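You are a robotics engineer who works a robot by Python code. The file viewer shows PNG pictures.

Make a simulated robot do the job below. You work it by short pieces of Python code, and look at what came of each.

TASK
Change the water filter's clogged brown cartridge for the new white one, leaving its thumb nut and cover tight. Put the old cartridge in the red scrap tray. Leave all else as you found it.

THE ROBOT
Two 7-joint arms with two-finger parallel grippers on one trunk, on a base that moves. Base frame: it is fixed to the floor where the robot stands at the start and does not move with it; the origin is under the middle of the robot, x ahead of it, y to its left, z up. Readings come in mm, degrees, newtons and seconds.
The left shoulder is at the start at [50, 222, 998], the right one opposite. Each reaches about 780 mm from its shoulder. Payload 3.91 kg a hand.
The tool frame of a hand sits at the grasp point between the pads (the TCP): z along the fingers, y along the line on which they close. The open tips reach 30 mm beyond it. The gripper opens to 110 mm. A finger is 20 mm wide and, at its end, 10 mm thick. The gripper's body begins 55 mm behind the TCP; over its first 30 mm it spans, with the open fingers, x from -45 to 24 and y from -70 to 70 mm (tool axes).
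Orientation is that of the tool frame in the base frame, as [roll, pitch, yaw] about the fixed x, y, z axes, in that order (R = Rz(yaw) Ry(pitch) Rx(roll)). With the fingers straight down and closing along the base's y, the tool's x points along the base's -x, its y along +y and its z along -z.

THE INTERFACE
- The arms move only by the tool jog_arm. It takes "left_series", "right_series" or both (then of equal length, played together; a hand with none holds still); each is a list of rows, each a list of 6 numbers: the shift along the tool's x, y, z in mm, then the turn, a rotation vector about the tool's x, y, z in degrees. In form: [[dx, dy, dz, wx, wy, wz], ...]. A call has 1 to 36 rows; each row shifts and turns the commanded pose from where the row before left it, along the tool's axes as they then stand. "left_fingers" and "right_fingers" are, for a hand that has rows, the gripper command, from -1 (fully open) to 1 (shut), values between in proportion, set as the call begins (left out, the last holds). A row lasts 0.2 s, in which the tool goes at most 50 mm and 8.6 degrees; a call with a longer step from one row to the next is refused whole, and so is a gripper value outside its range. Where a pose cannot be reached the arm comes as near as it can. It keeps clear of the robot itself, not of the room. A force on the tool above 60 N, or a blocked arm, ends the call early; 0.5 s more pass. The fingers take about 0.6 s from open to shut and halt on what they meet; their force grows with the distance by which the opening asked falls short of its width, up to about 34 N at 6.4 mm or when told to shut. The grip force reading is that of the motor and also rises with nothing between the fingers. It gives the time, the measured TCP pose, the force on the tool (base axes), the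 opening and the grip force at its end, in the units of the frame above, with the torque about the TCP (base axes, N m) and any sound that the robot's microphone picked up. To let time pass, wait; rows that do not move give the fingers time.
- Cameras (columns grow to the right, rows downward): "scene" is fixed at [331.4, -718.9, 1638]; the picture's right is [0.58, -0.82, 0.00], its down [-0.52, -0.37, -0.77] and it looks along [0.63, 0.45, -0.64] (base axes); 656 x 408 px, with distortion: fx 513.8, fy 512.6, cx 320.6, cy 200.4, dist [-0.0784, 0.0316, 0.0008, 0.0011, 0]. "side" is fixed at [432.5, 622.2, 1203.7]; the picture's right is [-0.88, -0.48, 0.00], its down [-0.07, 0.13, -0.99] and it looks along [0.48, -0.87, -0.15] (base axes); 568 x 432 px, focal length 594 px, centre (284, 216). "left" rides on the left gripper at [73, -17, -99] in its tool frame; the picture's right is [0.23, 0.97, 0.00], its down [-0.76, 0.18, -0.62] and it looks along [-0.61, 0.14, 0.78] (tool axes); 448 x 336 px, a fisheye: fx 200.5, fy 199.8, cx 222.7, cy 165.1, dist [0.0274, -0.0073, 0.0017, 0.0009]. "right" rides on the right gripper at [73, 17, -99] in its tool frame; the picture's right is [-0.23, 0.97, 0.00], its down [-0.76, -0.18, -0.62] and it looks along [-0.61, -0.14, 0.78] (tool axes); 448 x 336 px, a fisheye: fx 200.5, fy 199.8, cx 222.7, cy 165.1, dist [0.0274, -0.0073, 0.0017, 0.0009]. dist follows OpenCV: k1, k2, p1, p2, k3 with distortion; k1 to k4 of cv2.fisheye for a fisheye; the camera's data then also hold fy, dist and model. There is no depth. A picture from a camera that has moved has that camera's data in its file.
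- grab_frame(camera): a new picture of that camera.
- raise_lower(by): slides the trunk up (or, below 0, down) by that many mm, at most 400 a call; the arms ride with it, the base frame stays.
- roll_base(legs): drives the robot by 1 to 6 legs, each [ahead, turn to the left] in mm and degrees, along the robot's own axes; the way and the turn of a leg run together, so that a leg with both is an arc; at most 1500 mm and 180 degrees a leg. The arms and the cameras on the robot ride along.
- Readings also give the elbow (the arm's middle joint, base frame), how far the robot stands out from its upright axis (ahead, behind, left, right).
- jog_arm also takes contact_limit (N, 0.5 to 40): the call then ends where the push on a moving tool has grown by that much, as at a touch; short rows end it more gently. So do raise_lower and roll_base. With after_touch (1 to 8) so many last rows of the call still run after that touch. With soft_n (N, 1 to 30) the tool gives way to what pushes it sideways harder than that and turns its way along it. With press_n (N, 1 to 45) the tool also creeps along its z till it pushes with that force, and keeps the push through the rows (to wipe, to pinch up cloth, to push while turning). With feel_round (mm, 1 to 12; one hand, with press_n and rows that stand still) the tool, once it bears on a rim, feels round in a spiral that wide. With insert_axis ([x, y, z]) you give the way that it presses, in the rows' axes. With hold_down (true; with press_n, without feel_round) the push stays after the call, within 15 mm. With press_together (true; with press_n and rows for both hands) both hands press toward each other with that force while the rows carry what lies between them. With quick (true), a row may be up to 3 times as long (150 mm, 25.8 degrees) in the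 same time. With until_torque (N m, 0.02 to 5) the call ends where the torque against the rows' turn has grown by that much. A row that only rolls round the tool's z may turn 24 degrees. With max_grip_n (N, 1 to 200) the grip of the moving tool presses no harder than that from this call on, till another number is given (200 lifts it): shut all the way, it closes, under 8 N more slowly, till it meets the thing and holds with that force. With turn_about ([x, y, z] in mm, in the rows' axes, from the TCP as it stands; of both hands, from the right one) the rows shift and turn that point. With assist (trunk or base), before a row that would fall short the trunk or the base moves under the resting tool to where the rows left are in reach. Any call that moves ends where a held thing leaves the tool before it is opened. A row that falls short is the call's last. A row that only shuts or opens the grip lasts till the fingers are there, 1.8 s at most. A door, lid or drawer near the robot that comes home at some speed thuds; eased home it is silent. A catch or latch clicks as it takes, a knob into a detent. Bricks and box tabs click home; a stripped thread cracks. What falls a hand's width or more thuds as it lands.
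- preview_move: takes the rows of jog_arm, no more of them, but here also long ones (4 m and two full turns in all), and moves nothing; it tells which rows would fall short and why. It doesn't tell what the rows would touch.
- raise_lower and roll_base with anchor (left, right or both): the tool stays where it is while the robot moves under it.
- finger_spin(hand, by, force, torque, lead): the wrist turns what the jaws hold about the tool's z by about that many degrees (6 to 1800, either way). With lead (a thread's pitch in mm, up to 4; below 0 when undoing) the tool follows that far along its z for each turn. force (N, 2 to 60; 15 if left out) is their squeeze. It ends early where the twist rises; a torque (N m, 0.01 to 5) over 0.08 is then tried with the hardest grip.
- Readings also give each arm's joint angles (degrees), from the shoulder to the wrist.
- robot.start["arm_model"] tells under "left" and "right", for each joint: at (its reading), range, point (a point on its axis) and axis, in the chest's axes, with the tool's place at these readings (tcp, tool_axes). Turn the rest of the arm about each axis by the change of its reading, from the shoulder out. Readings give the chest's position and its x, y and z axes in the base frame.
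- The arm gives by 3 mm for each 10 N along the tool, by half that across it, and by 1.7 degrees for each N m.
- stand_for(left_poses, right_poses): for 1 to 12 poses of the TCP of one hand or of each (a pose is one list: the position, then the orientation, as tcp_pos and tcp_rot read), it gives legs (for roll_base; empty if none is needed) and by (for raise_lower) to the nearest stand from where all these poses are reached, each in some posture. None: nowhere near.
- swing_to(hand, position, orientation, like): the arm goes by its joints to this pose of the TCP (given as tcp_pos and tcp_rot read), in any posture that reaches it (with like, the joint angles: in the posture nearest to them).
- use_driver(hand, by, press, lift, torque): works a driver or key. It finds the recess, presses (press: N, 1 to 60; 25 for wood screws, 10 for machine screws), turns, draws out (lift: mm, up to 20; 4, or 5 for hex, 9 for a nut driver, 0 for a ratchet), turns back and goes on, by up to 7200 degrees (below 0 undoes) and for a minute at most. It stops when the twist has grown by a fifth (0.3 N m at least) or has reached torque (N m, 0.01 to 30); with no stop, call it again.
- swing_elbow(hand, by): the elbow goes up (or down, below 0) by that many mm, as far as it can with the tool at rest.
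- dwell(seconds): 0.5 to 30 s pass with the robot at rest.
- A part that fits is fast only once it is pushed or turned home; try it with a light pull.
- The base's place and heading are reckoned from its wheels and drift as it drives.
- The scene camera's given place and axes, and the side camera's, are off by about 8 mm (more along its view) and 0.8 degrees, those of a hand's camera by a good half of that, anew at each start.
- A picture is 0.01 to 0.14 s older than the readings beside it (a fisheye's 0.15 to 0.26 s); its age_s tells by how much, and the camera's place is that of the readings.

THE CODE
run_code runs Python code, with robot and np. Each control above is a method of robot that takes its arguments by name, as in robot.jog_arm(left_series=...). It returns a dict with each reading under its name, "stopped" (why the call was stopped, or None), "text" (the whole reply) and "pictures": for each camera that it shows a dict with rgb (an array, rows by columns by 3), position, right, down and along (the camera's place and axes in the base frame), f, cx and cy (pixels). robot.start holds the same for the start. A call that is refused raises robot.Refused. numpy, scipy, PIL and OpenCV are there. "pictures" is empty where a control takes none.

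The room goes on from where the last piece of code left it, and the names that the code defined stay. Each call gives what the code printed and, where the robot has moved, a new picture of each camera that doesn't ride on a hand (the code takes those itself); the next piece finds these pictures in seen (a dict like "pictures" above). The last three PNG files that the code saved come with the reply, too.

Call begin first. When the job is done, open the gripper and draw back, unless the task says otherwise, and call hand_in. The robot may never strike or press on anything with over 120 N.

Request:
begin()

```text
The code runs in /workdir/runs/start0.
time_s: 0.0
left_tcp_pos: [440.6, 73.6, 1188.6]
left_tcp_rot: [-179.9, 0.1, -179.9]
left_wrist_force: [0.3, 0.5, 0.3]
left_ft_torque: [-0.02, 0.03, 0.03]
left_finger_gap: 109.8
left_finger_force: 0.0
left_joint angles: [146.5, 0.0, -128.1, 39.4, -28.7, 115.2, -146.3]
left_elbow: [224.2, 207.5, 1238.6]
right_tcp_pos: [356.4, -188.7, 1132.1]
right_tcp_rot: [179.9, -0.1, 179.8]
right_wrist_force: [-0.5, -0.5, 0.3]
right_ft_torque: [0.0, 0.02, 0.0]
right_finger_gap: 109.9
right_finger_force: 0.0
right_joint angles: [141.4, 38.7, -97.1, 88.4, -48.6, 115.2, -123.3]
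right_elbow: [203.6, -393.7, 1187.6]
trunk travel left (down, up): [-240.0, 243.0]
robot x, y, heading: [-0.6, -2.5, 0.0]
stands out: [488.0, 293.0, 293.0, 459.0]
chest position: [0.9, -0.2, 997.6]
chest axes: [[1.0, 0.0, 0.0], [0.0, 1.0, 0.0], [0.0, 0.0, 1.0]]
at 0 s; pictures: scene, side
```

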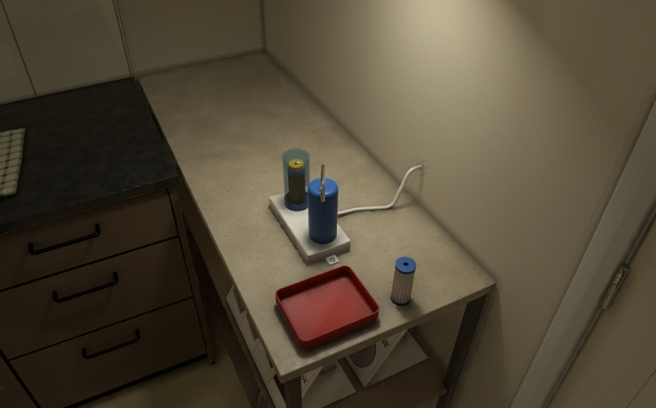

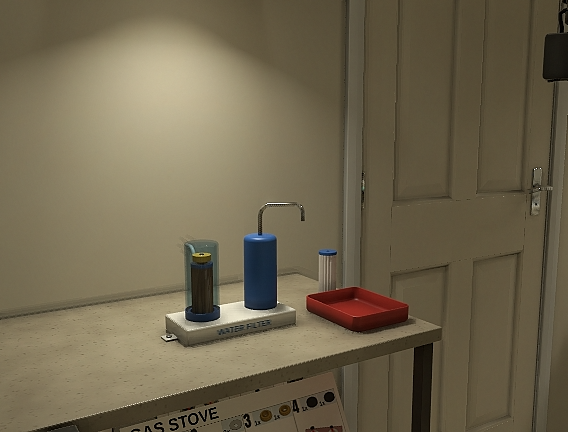

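```python
from PIL import Image
import cv2
print(robot.start.keys())
for k,v in robot.start.items():
    if k not in('pictures','text'): print(k,v)
for k,p in robot.start['pictures'].items():
    print(k,{a:b for a,b in p.items() if a!='rgb'})
def up(rgb,box,s,name):
    im=Image.fromarray(np.asarray(rgb).astype(np.uint8)).crop(box)
    im=im.resize((int(im.width*s),int(im.height*s)),Image.BICUBIC); im.save(name)
up(robot.start['pictures']['scene']['rgb'],(240,130,460,360),4,'a.png')
up(robot.start['pictures']['side']['rgb'],(150,190,430,360),4,'b.png')
l=robot.grab_frame(camera='left'); r=robot.grab_frame(camera='right')
print(l.keys())
print({a:b for a,b in l['pictures']['left'].items() if a!='rgb'})
Image.fromarray(np.hstack([l['pictures']['left']['rgb'],r['pictures']['right']['rgb']])).resize((1792,672),Image.BICUBIC).save('c.png')
```

```text
dict_keys(['stopped', 'text', 'time_s', 'left_tcp_pos', 'left_tcp_rot', 'left_wrist_force', 'left_ft_torque', 'left_finger_gap', 'left_finger_force', 'left_joint angles', 'left_elbow', 'right_tcp_pos', 'right_tcp_rot', 'right_wrist_force', 'right_ft_torque', 'right_finger_gap', 'right_finger_force', 'right_joint angles', 'right_elbow', 'trunk travel left (down, up)', 'robot x, y, heading', 'stands out', 'chest position', 'chest axes', 'pictures', 'arm_model'])
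stopped None
time_s 0.0
left_tcp_pos [440.6, 73.6, 1188.6]
left_tcp_rot [-179.9, 0.1, -179.9]
left_wrist_force [0.3, 0.5, 0.3]
left_ft_torque [-0.02, 0.03, 0.03]
left_finger_gap 109.8
left_finger_force 0.0
left_joint angles [146.5, 0.0, -128.1, 39.4, -28.7, 115.2, -146.3]
left_elbow [224.2, 207.5, 1238.6]
right_tcp_pos [356.4, -188.7, 1132.1]
right_tcp_rot [179.9, -0.1, 179.8]
right_wrist_force [-0.5, -0.5, 0.3]
right_ft_torque [0.0, 0.02, 0.0]
right_finger_gap 109.9
right_finger_force 0.0
right_joint angles [141.4, 38.7, -97.1, 88.4, -48.6, 115.2, -123.3]
right_elbow [203.6, -393.7, 1187.6]
trunk travel left (down, up) [-240.0, 243.0]
robot x, y, heading [-0.6, -2.5, 0.0]
stands out [488.0, 293.0, 293.0, 459.0]
chest position [0.9, -0.2, 997.6]
chest axes [[1.0, 0.0, 0.0], [0.0, 1.0, 0.0], [0.0, 0.0, 1.0]]
arm_model {'left': {'at': [146.51, -0.02, -128.1, 39.44, -28.69, 115.16, -146.34], 'range': [[-66.0, 170.0], [-23.0, 147.0], [-147.0, 147.0], [2.0, 144.0], [-164.0, 164.0], [-115.0, 115.0], [-172.0, 172.0]], 'point': [[50.0, 157.8, 0.0], [50.0, 222.2, 0.0], [99.3, 222.2, 74.5], [224.5, 206.4, 241.4], [293.0, 172.4, 296.6], [440.4, 74.5, 380.4], [440.5, 74.4, 325.4]], 'axis': [[0.0, -1.0, 0.0], [-0.834, 0.0, 0.5518], [-0.5518, 0.0004, -0.834], [0.6564, 0.6171, -0.434], [-0.753, 0.5002, -0.4276], [0.5534, 0.8329, -0.0001], [-0.0022, 0.0015, 1.0]], 'slides': [False, False, False, False, False, False, False], 'tcp': [440.8, 74.2, 190.4], 'tool_axes': [[-1.0, -0.0011, -0.0022], [-0.0011, 1.0, -0.0015], [0.0022, -0.0015, -1.0]]}, 'right': {'at': [141.44, 38.72, -97.11, 88.39, -48.62, 115.16, -123.32], 'range': [[-66.0, 170.0], [-23.0, 147.0], [-147.0, 147.0], [2.0, 144.0], [-164.0, 164.0], [-115.0, 115.0], [-172.0, 172.0]], 'point': [[50.0, -157.8, 0.0], [50.0, -222.2, 0.0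], [93.4, -278.1, 54.5], [204.4, -392.9, 189.7], [259.7, -336.1, 240.9], [357.0, -188.0, 324.1], [357.0, -188.0, 269.1]], 'axis': [[0.0, -1.0, 0.0], [0.782, 0.0, -0.6233], [0.4863, -0.6255, 0.6102], [-0.7277, 0.0966, 0.6791], [0.4971, 0.7564, 0.4251], [-0.8357, 0.5493, -0.0001], [0.0, -0.0001, -1.0]], 'slides': [False, False, False, False, False, False, False], 'tcp': [357.0, -188.0, 134.1], 'tool_axes': [[-1.0, 0.0, 0.0], [0.0, 1.0, -0.0001], [0.0, -0.0001, -1.0]]}}
scene {'position': array([ 331.4, -718.9, 1638. ]), 'right': array([ 0.5772, -0.8166,  0.    ]), 'down': array([-0.5194, -0.3671, -0.7717]), 'along': array([ 0.6301,  0.4454, -0.636 ]), 'f': 513.8, 'cx': 320.6, 'cy': 200.4, 'fy': 512.6, 'dist': array([-0.0784,  0.0316,  0.0008,  0.0011,  0.    ]), 'model': 'radial', 'age_s': 0.053}
right {'position': array([ 283.5, -171.1, 1230.4]), 'right': array([ 0.2276,  0.9738, -0.0013]), 'down': array([ 0.7622, -0.1773,  0.6226]), 'along': array([ 0.606 , -0.1427, -0.7825]), 'f': 200.5, 'cx': 222.7, 'cy': 165.1, 'fy': 199.8, 'dist': array([ 0.0274, -0.0073,  0.0017,  0.0009]), 'model': 'fisheye', 'age_s': 0.159}
left {'position': array([ 367.1,   56.8, 1288.5]), 'right': array([-0.2278,  0.9737, -0.0022]), 'down': array([0.7602, 0.1792, 0.6245]), 'along': array([ 0.6085,  0.1406, -0.781 ]), 'f': 200.5, 'cx': 222.7, 'cy': 165.1, 'fy': 199.8, 'dist': array([ 0.0274, -0.0073,  0.0017,  0.0009]), 'model': 'fisheye', 'age_s': 0.169}
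side {'position': array([ 432.5,  622.2, 1203.7]), 'right': array([-0.8763, -0.4818,  0.    ]), 'down': array([-0.0714,  0.1299, -0.9889]), 'along': array([ 0.4765, -0.8666, -0.1483]), 'f': 593.5, 'cx': 284.0, 'cy': 216.0, 'age_s': 0.044}
dict_keys(['stopped', 'text', 'taken', 'pictures'])
{'position': array([ 367.1,   56.8, 1288.5]), 'right': array([-0.2278,  0.9737, -0.0022]), 'down': array([0.7602, 0.1792, 0.6245]), 'along': array([ 0.6085,  0.1406, -0.781 ]), 'f': 200.5, 'cx': 222.7, 'cy': 165.1, 'fy': 199.8, 'dist': array([ 0.0274, -0.0073,  0.0017,  0.0009]), 'model': 'fisheye', 'age_s': 0.169}
at 0 s; pictures: a.png, b.png, c.png
```

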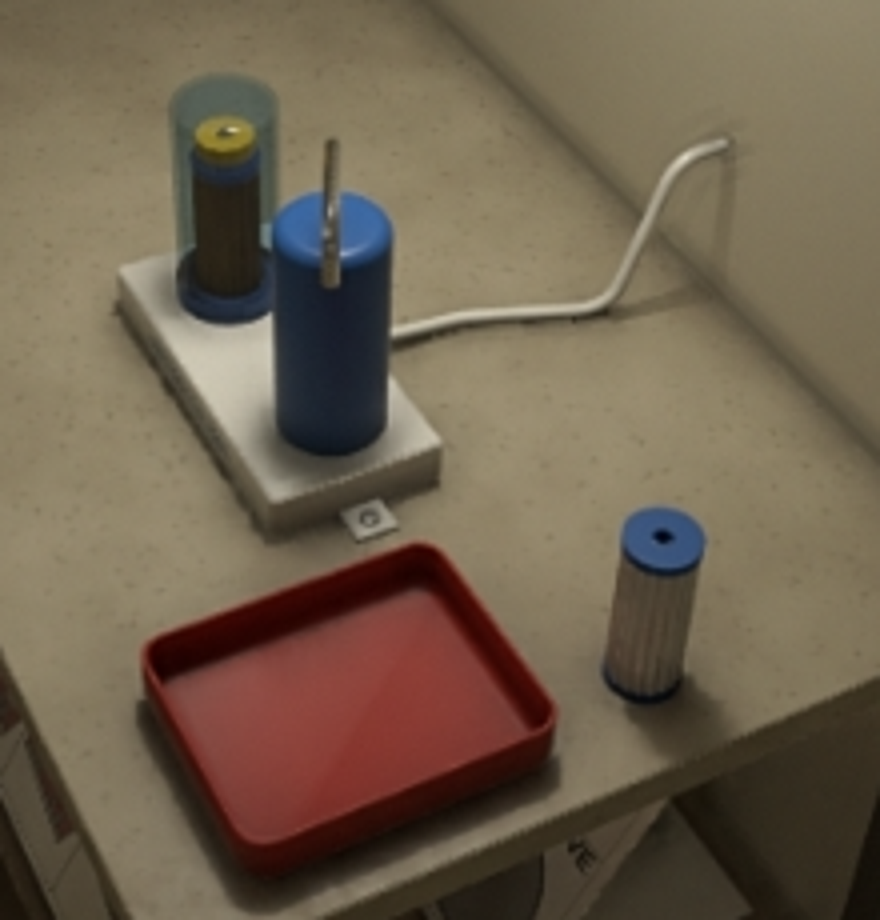

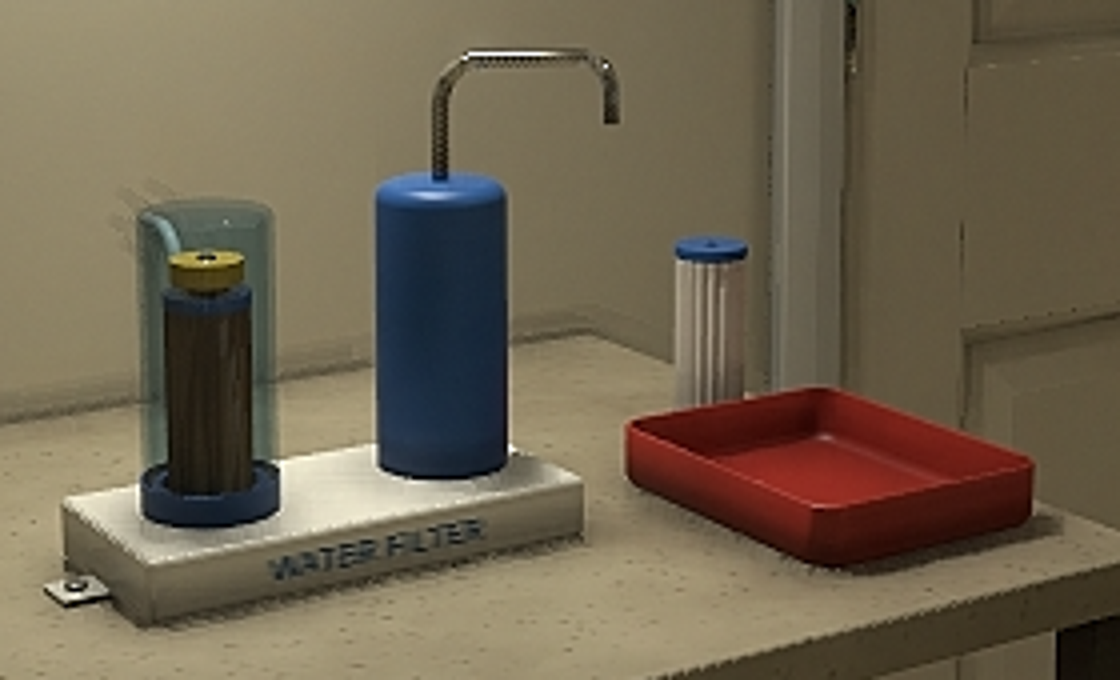

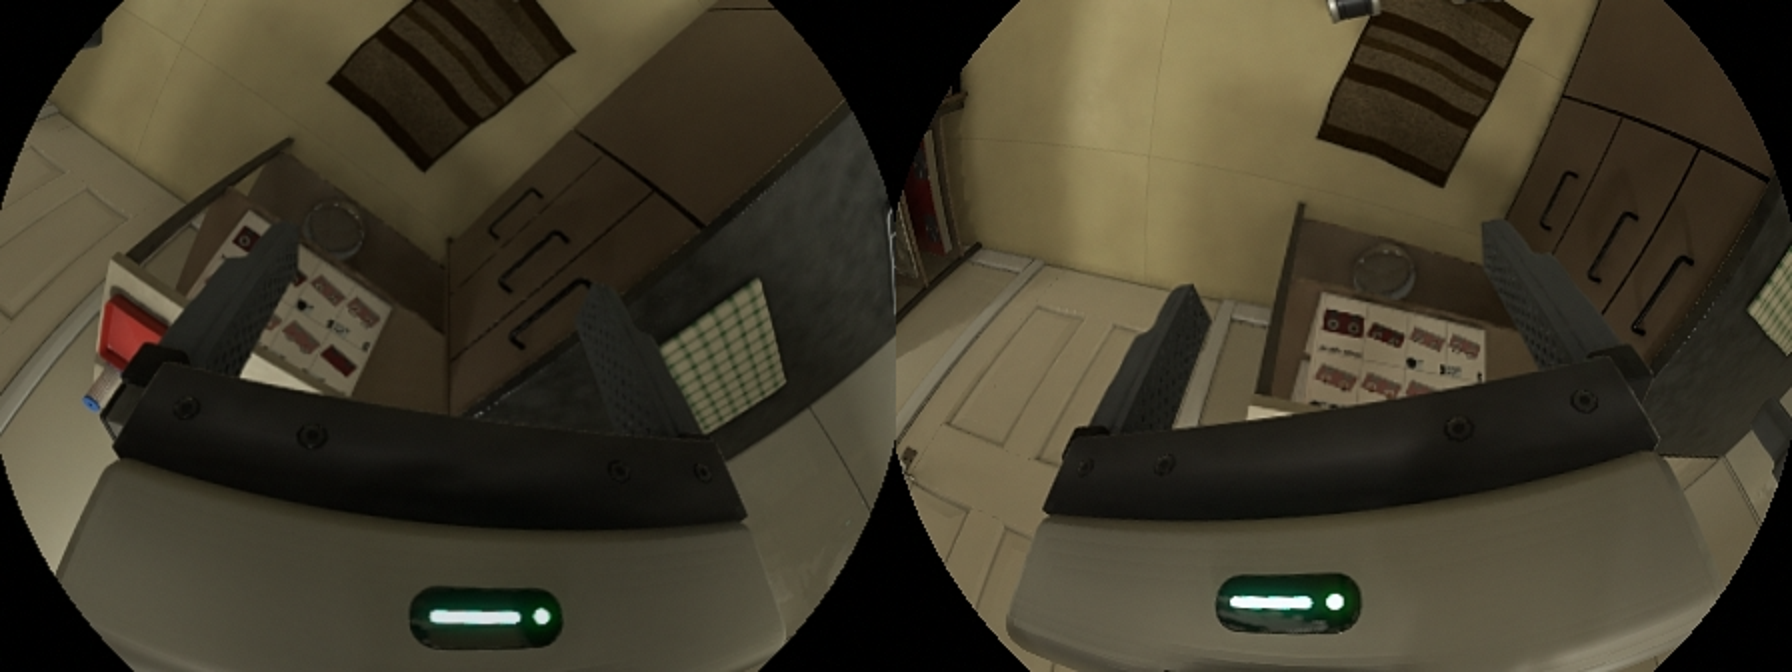

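```python
from scipy.spatial.transform import Rotation as Rot
np.set_printoptions(precision=1,suppress=True,linewidth=160)
def Kmat(c): return np.array([[c['f'],0,c['cx']],[0,c.get('fy',c['f']),c['cy']],[0,0,1.]])
def camR(c): return np.array([c['right'],c['down'],c['along']],float)
def ray(c,u,v):
    p=np.array([[[u,v]]],float)
    m=c.get('model')
    if m=='fisheye': n=cv2.fisheye.undistortPoints(p,Kmat(c),np.array(c['dist'],float))[0,0]
    elif m=='radial': n=cv2.undistortPoints(p,Kmat(c),np.array(c['dist'],float))[0,0]
    else: n=np.array([(u-c['cx'])/c['f'],(v-c['cy'])/c['f']])
    d=camR(c).T@np.array([n[0],n[1],1.]); return np.array(c['position'],float),d/np.linalg.norm(d)
def proj(c,P):
    P=np.atleast_2d(np.array(P,float)); q=(P-np.array(c['position']))@camR(c).T
    m=c.get('model')
    if m=='fisheye':
        r=np.hypot(q[:,0],q[:,1]); th=np.arctan2(r,q[:,2]); k=c['dist']
        td=th*(1+k[0]*th**2+k[1]*th**4+k[2]*th**6+k[3]*th**8); s=td/np.maximum(r,1e-9)
        return np.c_[c['cx']+c['f']*q[:,0]*s,c['cy']+c['fy']*q[:,1]*s]
    if m=='radial':
        return cv2.projectPoints(q.reshape(-1,1,3),np.zeros(3),np.zeros(3),Kmat(c),np.array(c['dist'],float))[0].reshape(-1,2)
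    return np.c_[c['cx']+c['f']*q[:,0]/q[:,2],c['cy']+c['f']*q[:,1]/q[:,2]]
def tri(rays):
    A=np.zeros((3,3));b=np.zeros(3)
    for o,d in rays:
        M=np.eye(3)-np.outer(d,d);A+=M;b+=M@o
    P=np.linalg.solve(A,b)
    return P,np.array([np.linalg.norm(np.cross(P-o,d)) for o,d in rays])
def onz(c,u,v,z):
    o,d=ray(c,u,v); return o+d*(z-o[2])/d[2]
S0=robot.start['pictures']['scene'];D0=robot.start['pictures']['side']
def A(x,y): return (240+x/4-0.375,130+y/4-0.375)
def B(x,y): return (150+x/4-0.375,190+y/4-0.375)
pts={'nut top':((226,131),(207,257)),'cover top':((224,98),(206,209)),'new top':((663,537),(711,244)),
'spout tip':((331,284),(612,123)),'tab near tray':((369,517),None),'blue top':((333,220),(441,180)),
'base corner FL':((119,271),(150,565)),'base corner FR':((268,503),(585,479)),
}
for k,(a,b) in pts.items():
    if b: print(k,*tri([ray(S0,*A(*a)),ray(D0,*B(*b))]))
print('table corner',tri([ray(S0,280,375),ray(D0,441,327)]))
```

```text
nut top [1026.8 -162.1 1000. ] [7.9 7.9]
cover top [1026.7 -161.8 1020.8] [8.1 8.1]
new top [ 938.8 -474.8  955.5] [6.9 6.9]
spout tip [ 912.3 -310.5 1043.8] [6.7 6.7]
blue top [ 975.7 -267.2 1019.9] [7.4 7.4]
base corner FL [1007.   -95.4  888.1] [6. 6.]
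base corner FR [ 906.8 -275.5  888.4] [5.7 5.7]
table corner (array([ 677.4, -387.4,  858.6]), array([4.4, 4.4]))
at 0 s; pictures: none, as the robot has not moved
```

```python
for n,p in {'table near corner':(280,375),'table wall corner':(494,285),'table far':(265,52),'table/counter far':(137,77),'table front at counter':(181,176),
 'tab':A(369,517),'new bottom':A(643,680)}.items(): print(n,onz(S0,*p,858))
for p in [(143,655),(425,543),(557,712),(257,850)]: print('tray',onz(S0,*A(*p),888))
for p in [(180,176),(0,224),(133,78)]: print('counter',onz(S0,*p,900))
print('counter foot',onz(S0,211,362,0),onz(S0,60,407,0))
print('side table edge',onz(D0,441,327,858),onz(D0,0,417,858),onz(D0,297,273,858))
R0=robot.grab_frame(camera='right')['pictures']['right']; L0=robot.grab_frame(camera='left')['pictures']['left']
print('leg foot',onz(R0,(1302-896)/4*2/1,205/2,0) if 0 else onz(R0,(1302-896)/2,205/2,0), onz(L0,293/2,140/2,0))
print('rug',[onz(R0,(x-896)/2,y/2,0) for x,y in [(1317,137),(1445,186),(1532,18)]])
print('counter foot',[onz(L0,x/2,y/2,0) for x,y in [(450,238),(578,130),(715,8)]])
print('door foot',[onz(R0,(x-896)/2,y/2,0) for x,y in [(1040,262),(1270,305),(975,248)]])
```

```text
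table near corner [ 682.4 -386.1  858. ]
table wall corner [1086.6 -610.6  858. ]
table far [1696.3  499.8  858. ]
table/counter far [1286.4  731.4  858. ]
table front at counter [978.7 175.  858. ]
tab [ 959.9 -303.6  858. ]
new bottom [ 945.8 -474.   858. ]
tray [ 799.6 -283.5  888. ]
tray [ 937.  -352.4  888. ]
tray [ 882.8 -460.   888. ]
tray [ 743.  -392.5  888. ]
counter [942.5 128.8 900. ]
counter [589.  327.2 900. ]
counter [1222.8  658.5  900. ]
counter foot [963.  218.5  -0. ] [524.7 514.9  -0. ]
side table edge [ 672.5 -383.8  858. ] [1056.1  198.6  858. ] [1072.6 -606.5  858. ]
leg foot [ 703.4 -401.4    0. ] [ 709.8 -375.7    0. ]
rug [array([ 498.1, -297.9,    0. ]), array([735.7,  61.7,   0. ]), array([230.5, 407.6,   0. ])]
counter foot [array([961. , 209.5,   0. ]), array([474. , 513.8,   0. ]), array([-119.4,  827.6,    0. ])]
door foot [array([  599.7, -1530.9,     0. ]), array([1056.5, -630.2,    0. ]), array([  406.4, -1883.6,     0. ])]
at 0 s; pictures: none, as the robot has not moved
```

```python
ST={}
def upd(r,show=True):
    for k,v in r.items():
        if k not in('pictures','text'): ST[k]=v
    if show: print(r['text'])
    return r
upd(robot.start,False)
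r=upd(robot.raise_lower(by=200),False)
r=upd(robot.roll_base(legs=[[0,10],[425,0],[0,-38.5],[60,0]]))
def hands(name='c.png',s=2):
    global Lp,Rp
    Lp=robot.grab_frame(camera='left')['pictures']['left']; Rp=robot.grab_frame(camera='right')['pictures']['right']
    im=Image.fromarray(np.hstack([Lp['rgb'],Rp['rgb']])); im.resize((im.width*s,im.height*s),Image.BICUBIC).save(name)
hands()
```

```text
time_s: 9.2
left_tcp_pos: [897.5, -103.7, 1387.8]
left_tcp_rot: [-179.8, 0.1, 151.1]
left_wrist_force: [-0.5, 0.0, -1.0]
left_ft_torque: [-0.01, 0.01, 0.01]
left_finger_gap: 109.8
left_finger_force: 0.1
left_joint angles: [146.4, -0.3, -128.2, 38.7, -28.6, 115.6, -146.6]
left_elbow: [771.8, 116.1, 1437.3]
right_tcp_pos: [696.9, -290.8, 1333.2]
right_tcp_rot: [-179.9, 0.0, 150.9]
right_wrist_force: [-0.4, -0.5, -0.9]
right_ft_torque: [0.03, -0.03, -0.03]
right_finger_gap: 109.9
right_finger_force: 0.1
right_joint angles: [141.5, 38.5, -97.0, 88.0, -48.6, 115.4, -123.4]
right_elbow: [465.9, -393.5, 1386.9]
trunk travel left (down, up): [-438.0, 44.0]
robot x, y, heading: [481.1, 43.4, -29.0]
stands out: [487.0, 293.0, 293.0, 458.0]
chest position: [476.0, 46.4, 1196.3]
chest axes: [[0.8737, -0.4865, 0.0005], [0.4865, 0.8737, 0.0], [-0.0004, 0.0002, 1.0]]
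at 9 s; pictures: scene, side, c.png
```

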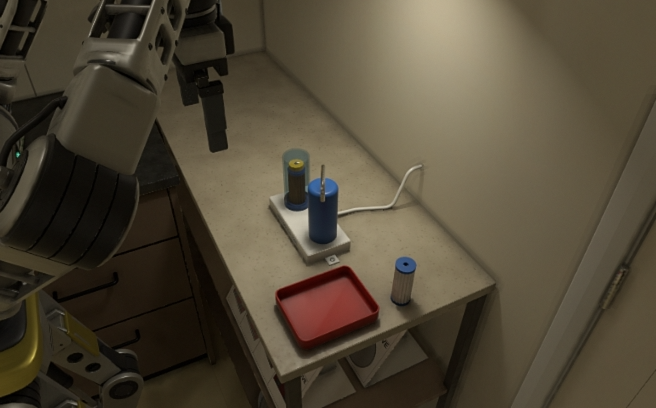

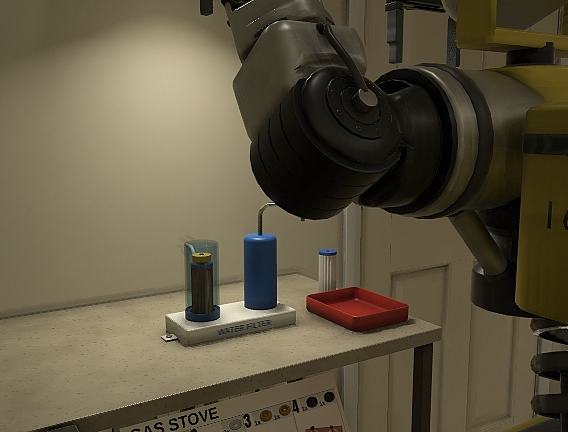

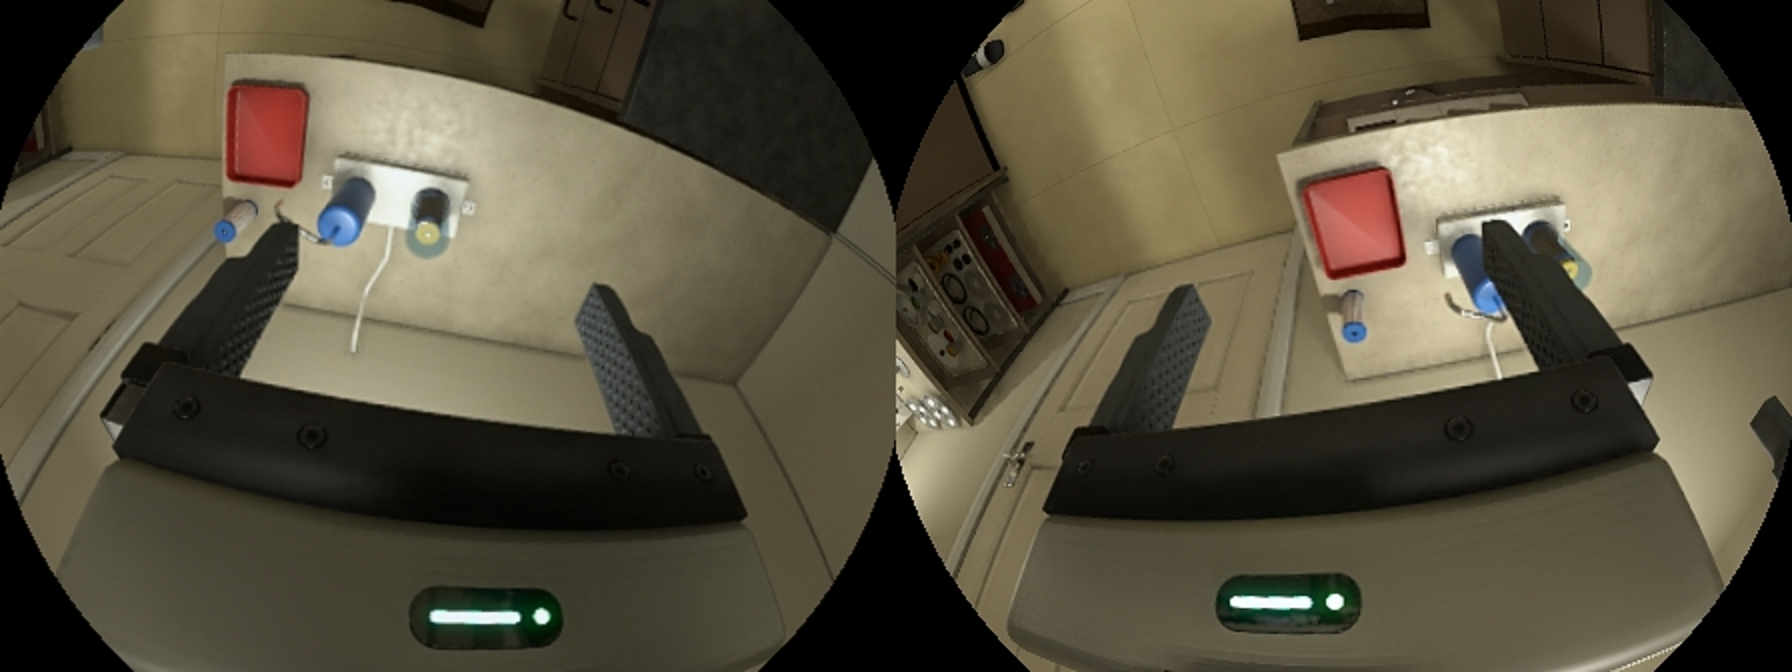

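```python
Y=151
lp=[[1027,-162,1000,180,0,Y],[1027,-162,1180,180,0,Y],[1060,-30,950,180,0,Y]]
rp=[[1027,-162,960,180,0,Y],[1027,-162,1130,180,0,Y],[940,-474,935,180,0,Y],[841,-372,930,180,0,Y]]
r=robot.stand_for(left_poses=lp,right_poses=rp); print(r['text'])
r=robot.stand_for(left_poses=lp); print(r['text'])
print(tri([ray(Lp,428/2,233/2),ray(Rp,(1571-896)/2,269/2)]), tri([ray(Lp,224/2,232/2),ray(Rp,(1354-896)/2,332/2)]))
```

```text
legs: [[0.0, -45.0], [106.1, 0.0], [0.0, 60.0]]
by: 0.0
legs: [[75.0, 0.0], [0.0, -15.0]]
by: 0.0
(array([1040.9, -168.8,  985.4]), array([1.3, 1.3])) (array([ 954.8, -499. ,  929.9]), array([1.3, 1.3]))
at 9 s; pictures: scene, side
```

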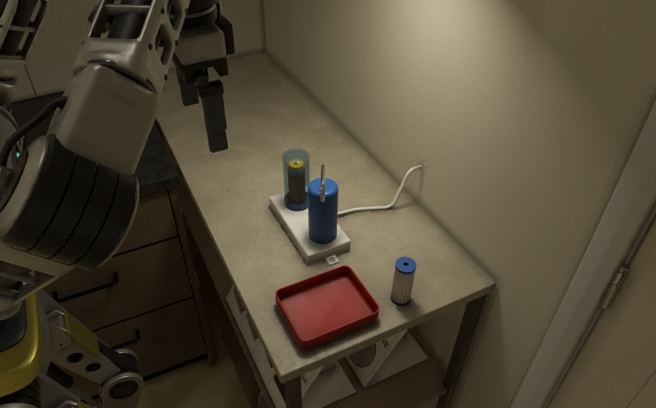

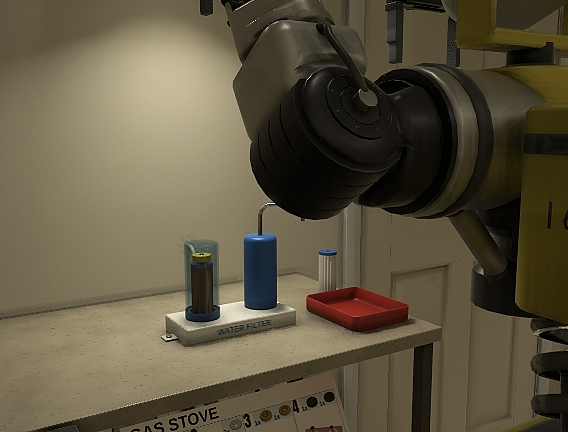

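```python
def pose(h): return np.array(ST[h+'_tcp_pos'],float),Rot.from_euler('xyz',ST[h+'_tcp_rot'],degrees=True)
def down(yaw): return Rot.from_euler('xyz',[180,0,yaw],degrees=True)
def rows_to(p0,R0,p1,R1,step=30,rstep=7,nmin=1):
    p1=np.array(p1,float); rv=(R0.inv()*R1).as_rotvec(degrees=True)
    n=max(nmin,int(np.ceil(np.linalg.norm(p1-p0)/step)),int(np.ceil(np.linalg.norm(rv)/rstep)))
    rows=[];R=R0
    for i in range(n):
        rows.append([float(x) for x in np.r_[R.inv().apply((p1-p0)/n),rv/n]]); R=R*Rot.from_rotvec(rv/n,degrees=True)
    return rows
def brief(h,r=None):
    s=f"t={ST['time_s']} {h} p={ST[h+'_tcp_pos']} r={ST[h+'_tcp_rot']} F={ST[h+'_wrist_force']} T={ST[h+'_ft_torque']} gap={ST[h+'_finger_gap']} gf={ST[h+'_finger_force']} q={ST[h+'_joint angles']}"
    if r is not None:
        if r.get('stopped'): s+=f" STOPPED: {r['stopped']}"
        known=('time_s','left_','right_','trunk travel','robot x','stands out','chest ')
        ex=[l for l in r['text'].split('\n') if not l.startswith(known)]
        if ex: s+=' | '+' ; '.join(ex)
    print(s)
def jog(h,rows,f=None,quiet=False,**kw):
    a={h+'_series':rows}
    if f is not None: a[h+'_fingers']=f
    r=upd(robot.jog_arm(**a,**kw),False)
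    if not quiet or r.get('stopped'): brief(h,r)
    return r
def go(h,p=None,R=None,f=None,step=30,rstep=7,quiet=False,**kw):
    p0,R0=pose(h)
    rows=rows_to(p0,R0,p0 if p is None else p,R0 if R is None else R,step,rstep)
    for i in range(0,len(rows),36):
        r=jog(h,rows[i:i+36],f,quiet,**kw)
        if r.get('stopped'): break
    return r
def prev(h,p,R):
    p0,R0=pose(h); rows=rows_to(p0,R0,p,R,40,8)
    print(robot.preview_move(**{h+'_series':rows[:36]})['text'])
p,R=pose('right')
R1=R*Rot.from_euler('y',35,degrees=True); print(R1.as_matrix()[:,2])
prev('right',p+[0,0,-100],R1)
R1=R*Rot.from_euler('y',-35,degrees=True); print(R1.as_matrix()[:,2])
prev('right',p+[0,0,-100],R1)
```

```text
[-0.5  0.3 -0.8]
every row is in reach
[ 0.5 -0.3 -0.8]
every row is in reach
at 9 s; pictures: scene, side
```

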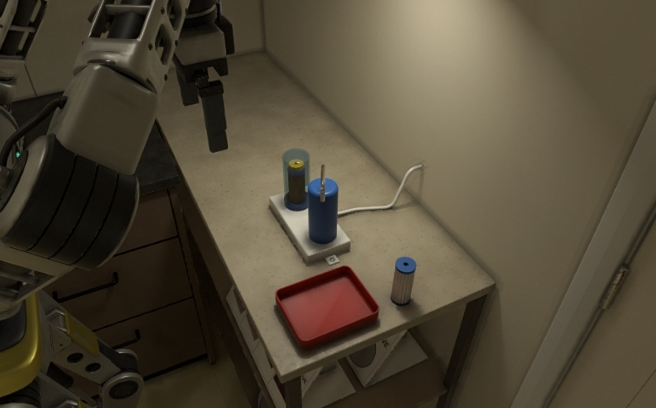

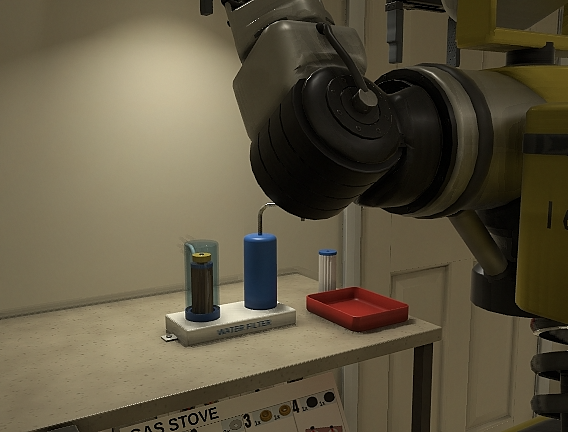

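```python
p,R=pose('right')
go('right',p+[0,0,-130],R*Rot.from_euler('y',35,degrees=True))
hands()
```

```text
t=10.8 right p=[699.0, -291.2, 1199.2] r=[-179.7, -35.2, 150.9] F=[-0.2, 0.3, 1.2] T=[0.01, -0.02, 0.02] gap=109.9 gf=0.0 q=[127.0, 36.2, -113.9, 88.6, -33.8, 114.3, -127.5] | right joints allow a turn about the tool's z of: [320.0, -40.0]
at 11 s; pictures: scene, side, c.png
```

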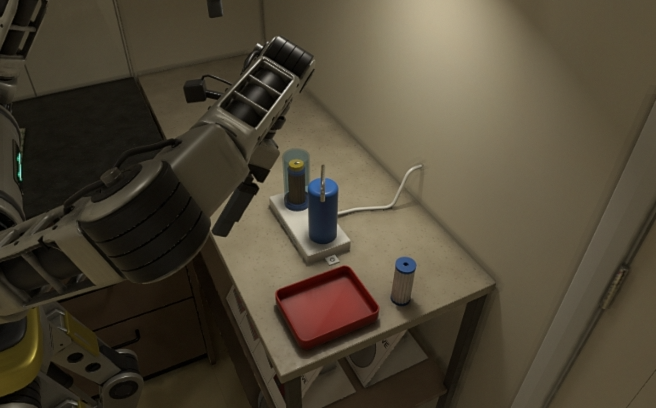

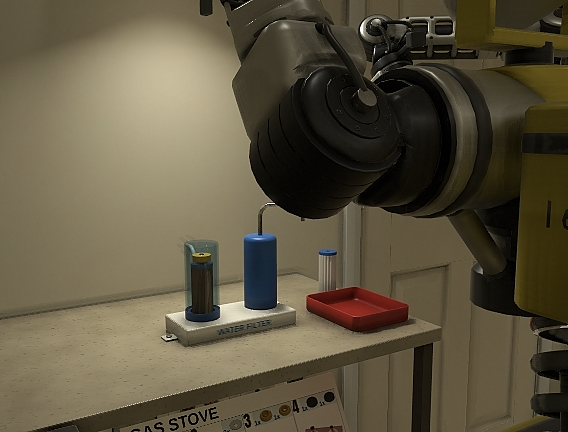

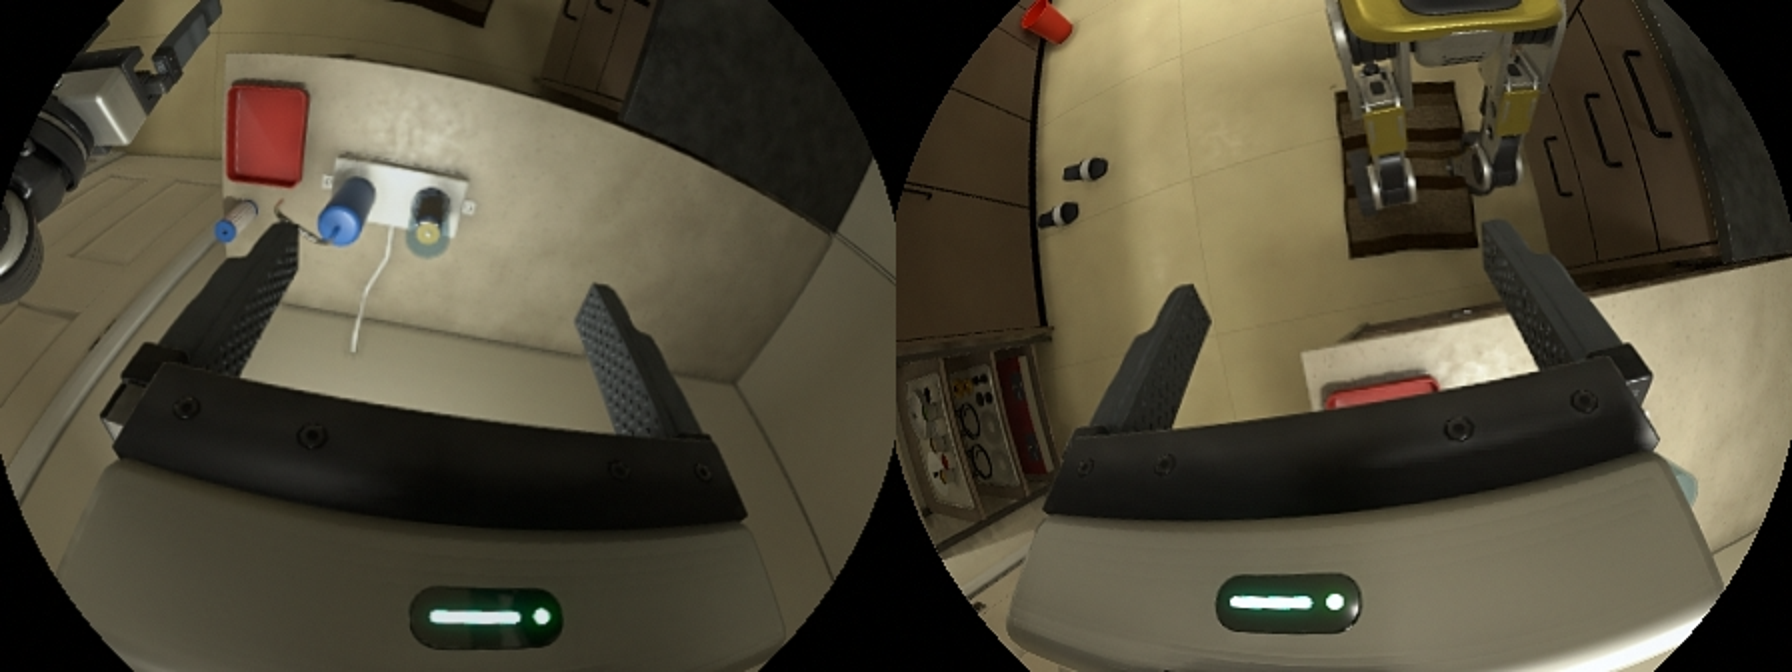

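```python
hd=np.radians(-28.7);U=np.array([np.cos(hd),np.sin(hd),0]);V=np.array([-np.sin(hd),np.cos(hd),0]);Z=np.array([0,0,1.])
def uv(P): return np.array([P@U,P@V,P[2]])
def xyz(u,v,z): return u*U+v*V+z*Z
k,e=tri([ray(seen['scene'],122,385),ray(Rp,(1372-896)/2,185/2)]);print(k,e,uv(k))
for x,y in [(1302,351),(1560,292),(1790,258)]: print(uv(onz(Rp,(x-896)/2,y/2,855)))
for x,y in [(1725,240),(1640,30)]: print(uv(onz(Rp,(x-896)/2,y/2,855)))
print(uv(np.array([*ST['robot x, y, heading'][:2],0])),ST['chest position'],ST['chest axes'],ST['stands out'])
```

```text
[ 542.3 -175.9  809.9] [32.1 32.1] [560.1 106.1 809.9]
[785.9 -23.9 855. ]
[774.5 297.4 855. ]
[792.  763.4 855. ]
[746.8 594.8 855. ]
[409.8 562.9 855. ]
[401.5 269.2   0. ] [476.7, 46.0, 1196.6] [[0.8737, -0.4865, 0.0], [0.4865, 0.8737, -0.0001], [0.0001, 0.0001, 1.0]] [525.0, 293.0, 293.0, 455.0]
at 11 s; pictures: none, as the robot has not moved
```

```python
for px in [(1372,185),(1490,172),(1510,172),(1405,185)]:
    k,e=tri([ray(seen['scene'],122,385),ray(Rp,(px[0]-896)/2,px[1]/2)]);print(e,uv(k))
p,R=pose('right')
go('right',p+[0,0,30],down(151))
r=upd(robot.roll_base(legs=[[95,0]]))
hands()
lp=[[1035,-166,990,180,0,Y],[1035,-166,1180,180,0,Y],[1060,-30,950,180,0,Y]]
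rp=[[1035,-166,960,180,0,Y],[1035,-166,1130,180,0,Y],[950,-490,925,180,0,Y],[841,-372,930,180,0,Y]]
print(robot.stand_for(left_poses=lp,right_poses=rp)['text'])
```

```text
[32.1 32.1] [560.1 106.1 809.9]
[10.1 10.1] [491.7 372.4 448.2]
[4.6 4.6] [471.3 460.3 329.5]
[31.4 31.4] [550.7 154.5 742.3]
t=12.3 right p=[698.9, -291.1, 1231.0] r=[179.6, 0.5, 150.6] F=[0.7, 0.3, 0.4] T=[0.02, -0.04, -0.02] gap=109.9 gf=0.1 q=[141.8, 45.5, -109.6, 107.0, -51.4, 97.8, -121.7] | right joints allow a turn about the tool's z of: [310.0, -60.0]
time_s: 13.9
left_tcp_pos: [981.3, -149.0, 1388.1]
left_tcp_rot: [-179.8, 0.0, 150.8]
left_wrist_force: [0.1, 0.1, -0.7]
left_ft_torque: [-0.01, 0.01, 0.0]
left_finger_gap: 109.8
left_finger_force: 0.1
left_joint angles: [146.4, -0.3, -128.2, 38.6, -28.6, 115.6, -146.6]
left_elbow: [855.9, 68.9, 1435.3]
right_tcp_pos: [782.3, -337.9, 1230.9]
right_tcp_rot: [179.6, 0.4, 150.6]
right_wrist_force: [1.2, -0.7, 0.0]
right_ft_torque: [-0.03, -0.02, 0.0]
right_finger_gap: 109.9
right_finger_force: 0.1
right_joint angles: [141.7, 45.4, -109.6, 106.7, -51.3, 97.9, -121.8]
right_elbow: [523.5, -458.8, 1366.0]
trunk travel left (down, up): [-438.0, 44.0]
robot x, y, heading: [560.4, -0.9, -29.2]
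stands out: [487.0, 293.0, 293.0, 489.0]
chest position: [559.9, 1.3, 1195.6]
chest axes: [[0.8736, -0.4866, 0.0004], [0.4866, 0.8736, 0.0], [-0.0004, 0.0002, 1.0]]
legs: []
by: 0.0
at 14 s; pictures: scene, side, c.png
```

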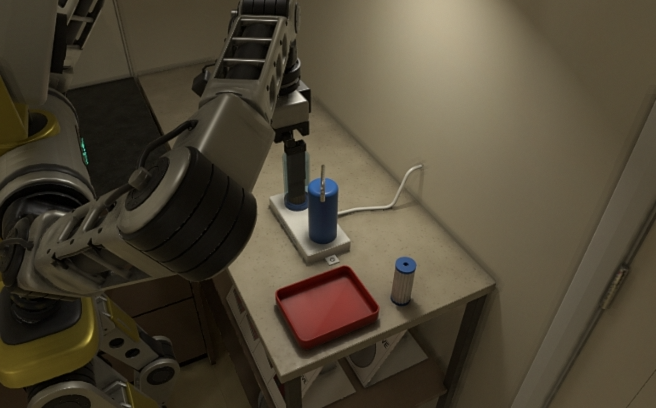

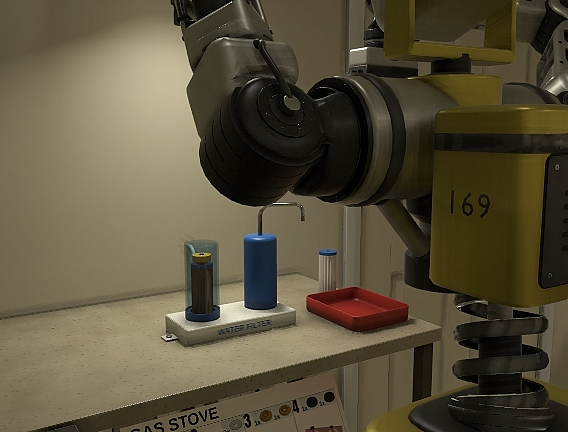

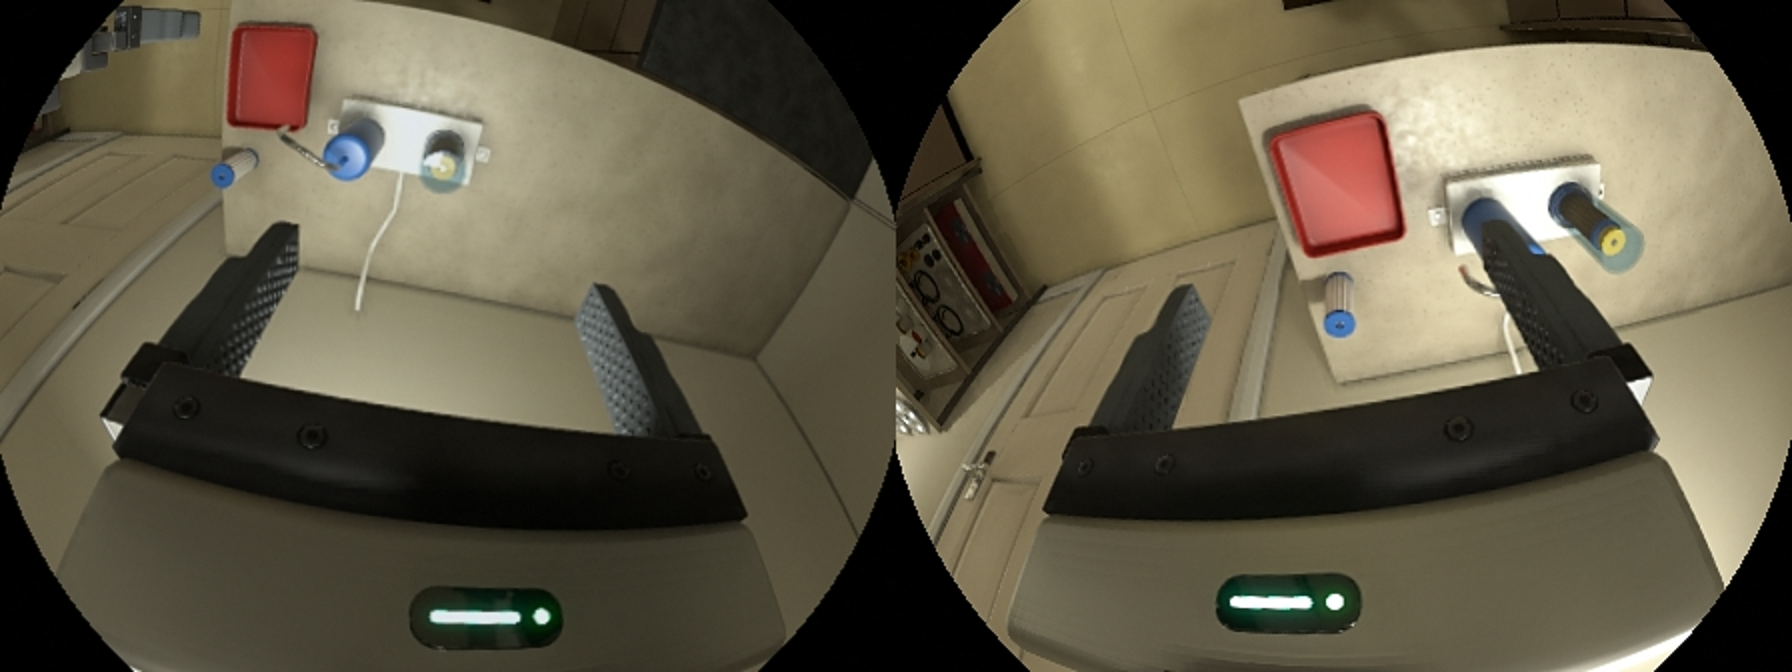

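```python
shots=[]
def shot(h,tag=''):
    r=robot.dwell(seconds=0.5); upd(r,False)
    c=robot.grab_frame(camera=h)['pictures'][h]; c=dict(c); c['hand']=h;c['tag']=tag;c['tcp'],c['Rt']=pose(h); c['gap']=ST[h+'_finger_gap']
    shots.append(c); return c
def sheet(cs,name='c.png',s=2,box=None,cols=2):
    ims=[]
    for c in cs:
        im=Image.fromarray(c['rgb'])
        if box: im=im.crop(box)
        ims.append(im.resize((int(im.width*s),int(im.height*s)),Image.BICUBIC))
    w,h=ims[0].size; n=len(ims); cols=min(cols,n)
    o=Image.new('RGB',(w*cols,h*((n+cols-1)//cols)))
    for i,im in enumerate(ims): o.paste(im,((i%cols)*w,(i//cols)*h))
    o.save(name)
print(tri([ray(Lp,443/2,167/2),ray(Rp,(1614-896)/2,242/2)]), tri([ray(Lp,221/2,177/2),ray(Rp,(1340-896)/2,326/2)]))
go('left',[1035,-166,1200],down(151))
c0=shot('left')
go('left',[1035,-166,1100],down(151))
c1=shot('left')
sheet([c0,c1])
```

```text
(array([1040. , -169.9,  986.6]), array([0.1, 0.1])) (array([ 952.2, -493.6,  938.8]), array([0.7, 0.7]))
t=15.8 left p=[1036.8, -164.7, 1199.7] r=[-179.8, 0.0, 150.8] F=[-0.2, 0.9, 0.2] T=[0.01, -0.02, -0.03] gap=109.8 gf=0.1 q=[132.3, 13.1, -123.8, 69.3, -44.4, 87.8, -137.3] | left joints allow a turn about the tool's z of: [40.0, -320.0]
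t=17.5 left p=[1034.5, -168.2, 1098.8] r=[-179.9, 0.2, 150.9] F=[-0.3, -0.2, 0.5] T=[0.03, -0.02, 0.01] gap=109.8 gf=0.1 q=[124.5, 15.1, -126.1, 79.5, -51.2, 74.8, -131.8] | left joints allow a turn about the tool's z of: [40.0, -310.0]
at 18 s; pictures: scene, side, c.png
```

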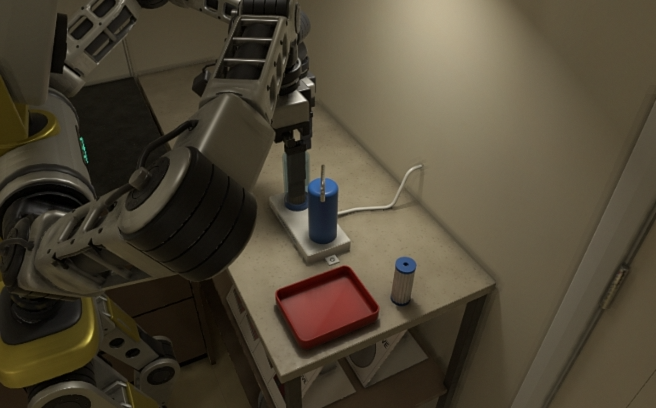

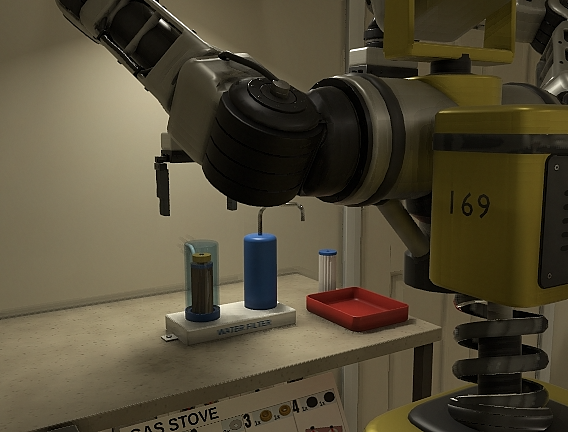

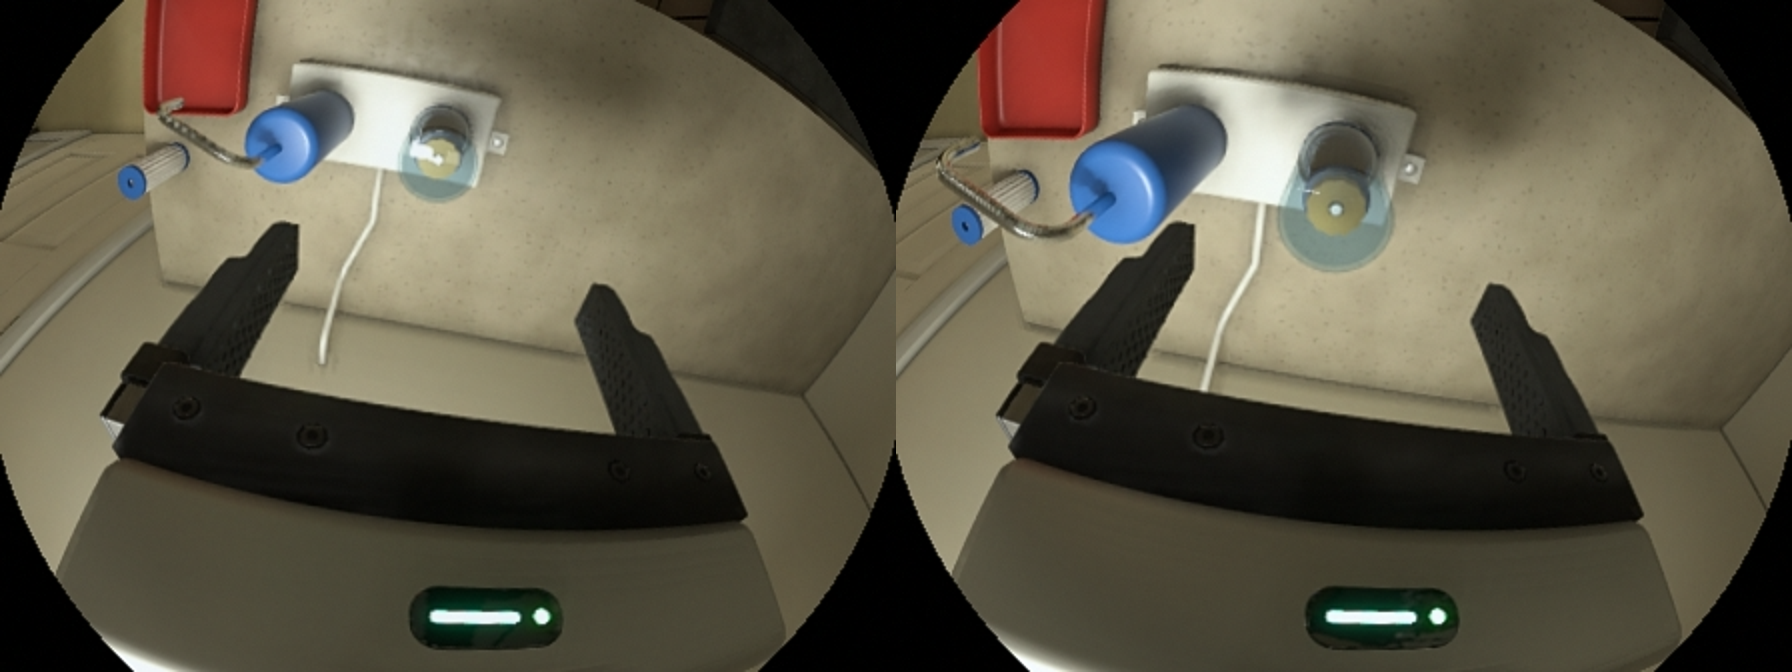

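```python
cs=[]
for yaw,z in [(211,1110),(271,1110),(331,1110),(391,1110)]:
    go('left',[1037,-168,z],down(yaw))
    cs.append(shot('left'))
sheet(cs)
```

```text
t=20.1 left p=[1034.8, -167.6, 1111.7] r=[179.9, 0.2, -148.9] F=[0.4, 0.0, 0.4] T=[-0.01, 0.0, 0.03] gap=109.8 gf=0.0 q=[125.6, 14.7, -125.9, 78.1, -50.1, 76.7, -72.4] | left joints allow a turn about the tool's z of: [110.0, -250.0]
t=22.8 left p=[1037.7, -168.1, 1110.0] r=[-179.9, 0.4, -88.9] F=[-0.1, 0.7, 0.1] T=[0.02, -0.01, 0.0] gap=109.8 gf=0.1 q=[125.0, 14.7, -125.5, 77.3, -50.6, 77.2, -12.6] | left joints allow a turn about the tool's z of: [170.0, -190.0]
t=25.5 left p=[1037.7, -167.1, 1109.1] r=[180.0, 0.1, -28.9] F=[0.1, -0.6, 0.6] T=[0.03, -0.03, -0.01] gap=109.8 gf=0.2 q=[125.5, 14.7, -126.3, 78.2, -49.9, 76.1, 47.3] | left joints allow a turn about the tool's z of: [230.0, -130.0]
t=28.1 left p=[1035.7, -168.3, 1110.7] r=[179.8, 0.1, 31.4] F=[-0.2, 0.8, 0.0] T=[0.0, 0.03, -0.01] gap=109.8 gf=0.0 q=[125.7, 14.5, -126.2, 78.0, -49.7, 76.2, 107.7] | left joints allow a turn about the tool's z of: [290.0, -70.0]
at 29 s; pictures: scene, side, c.png
```

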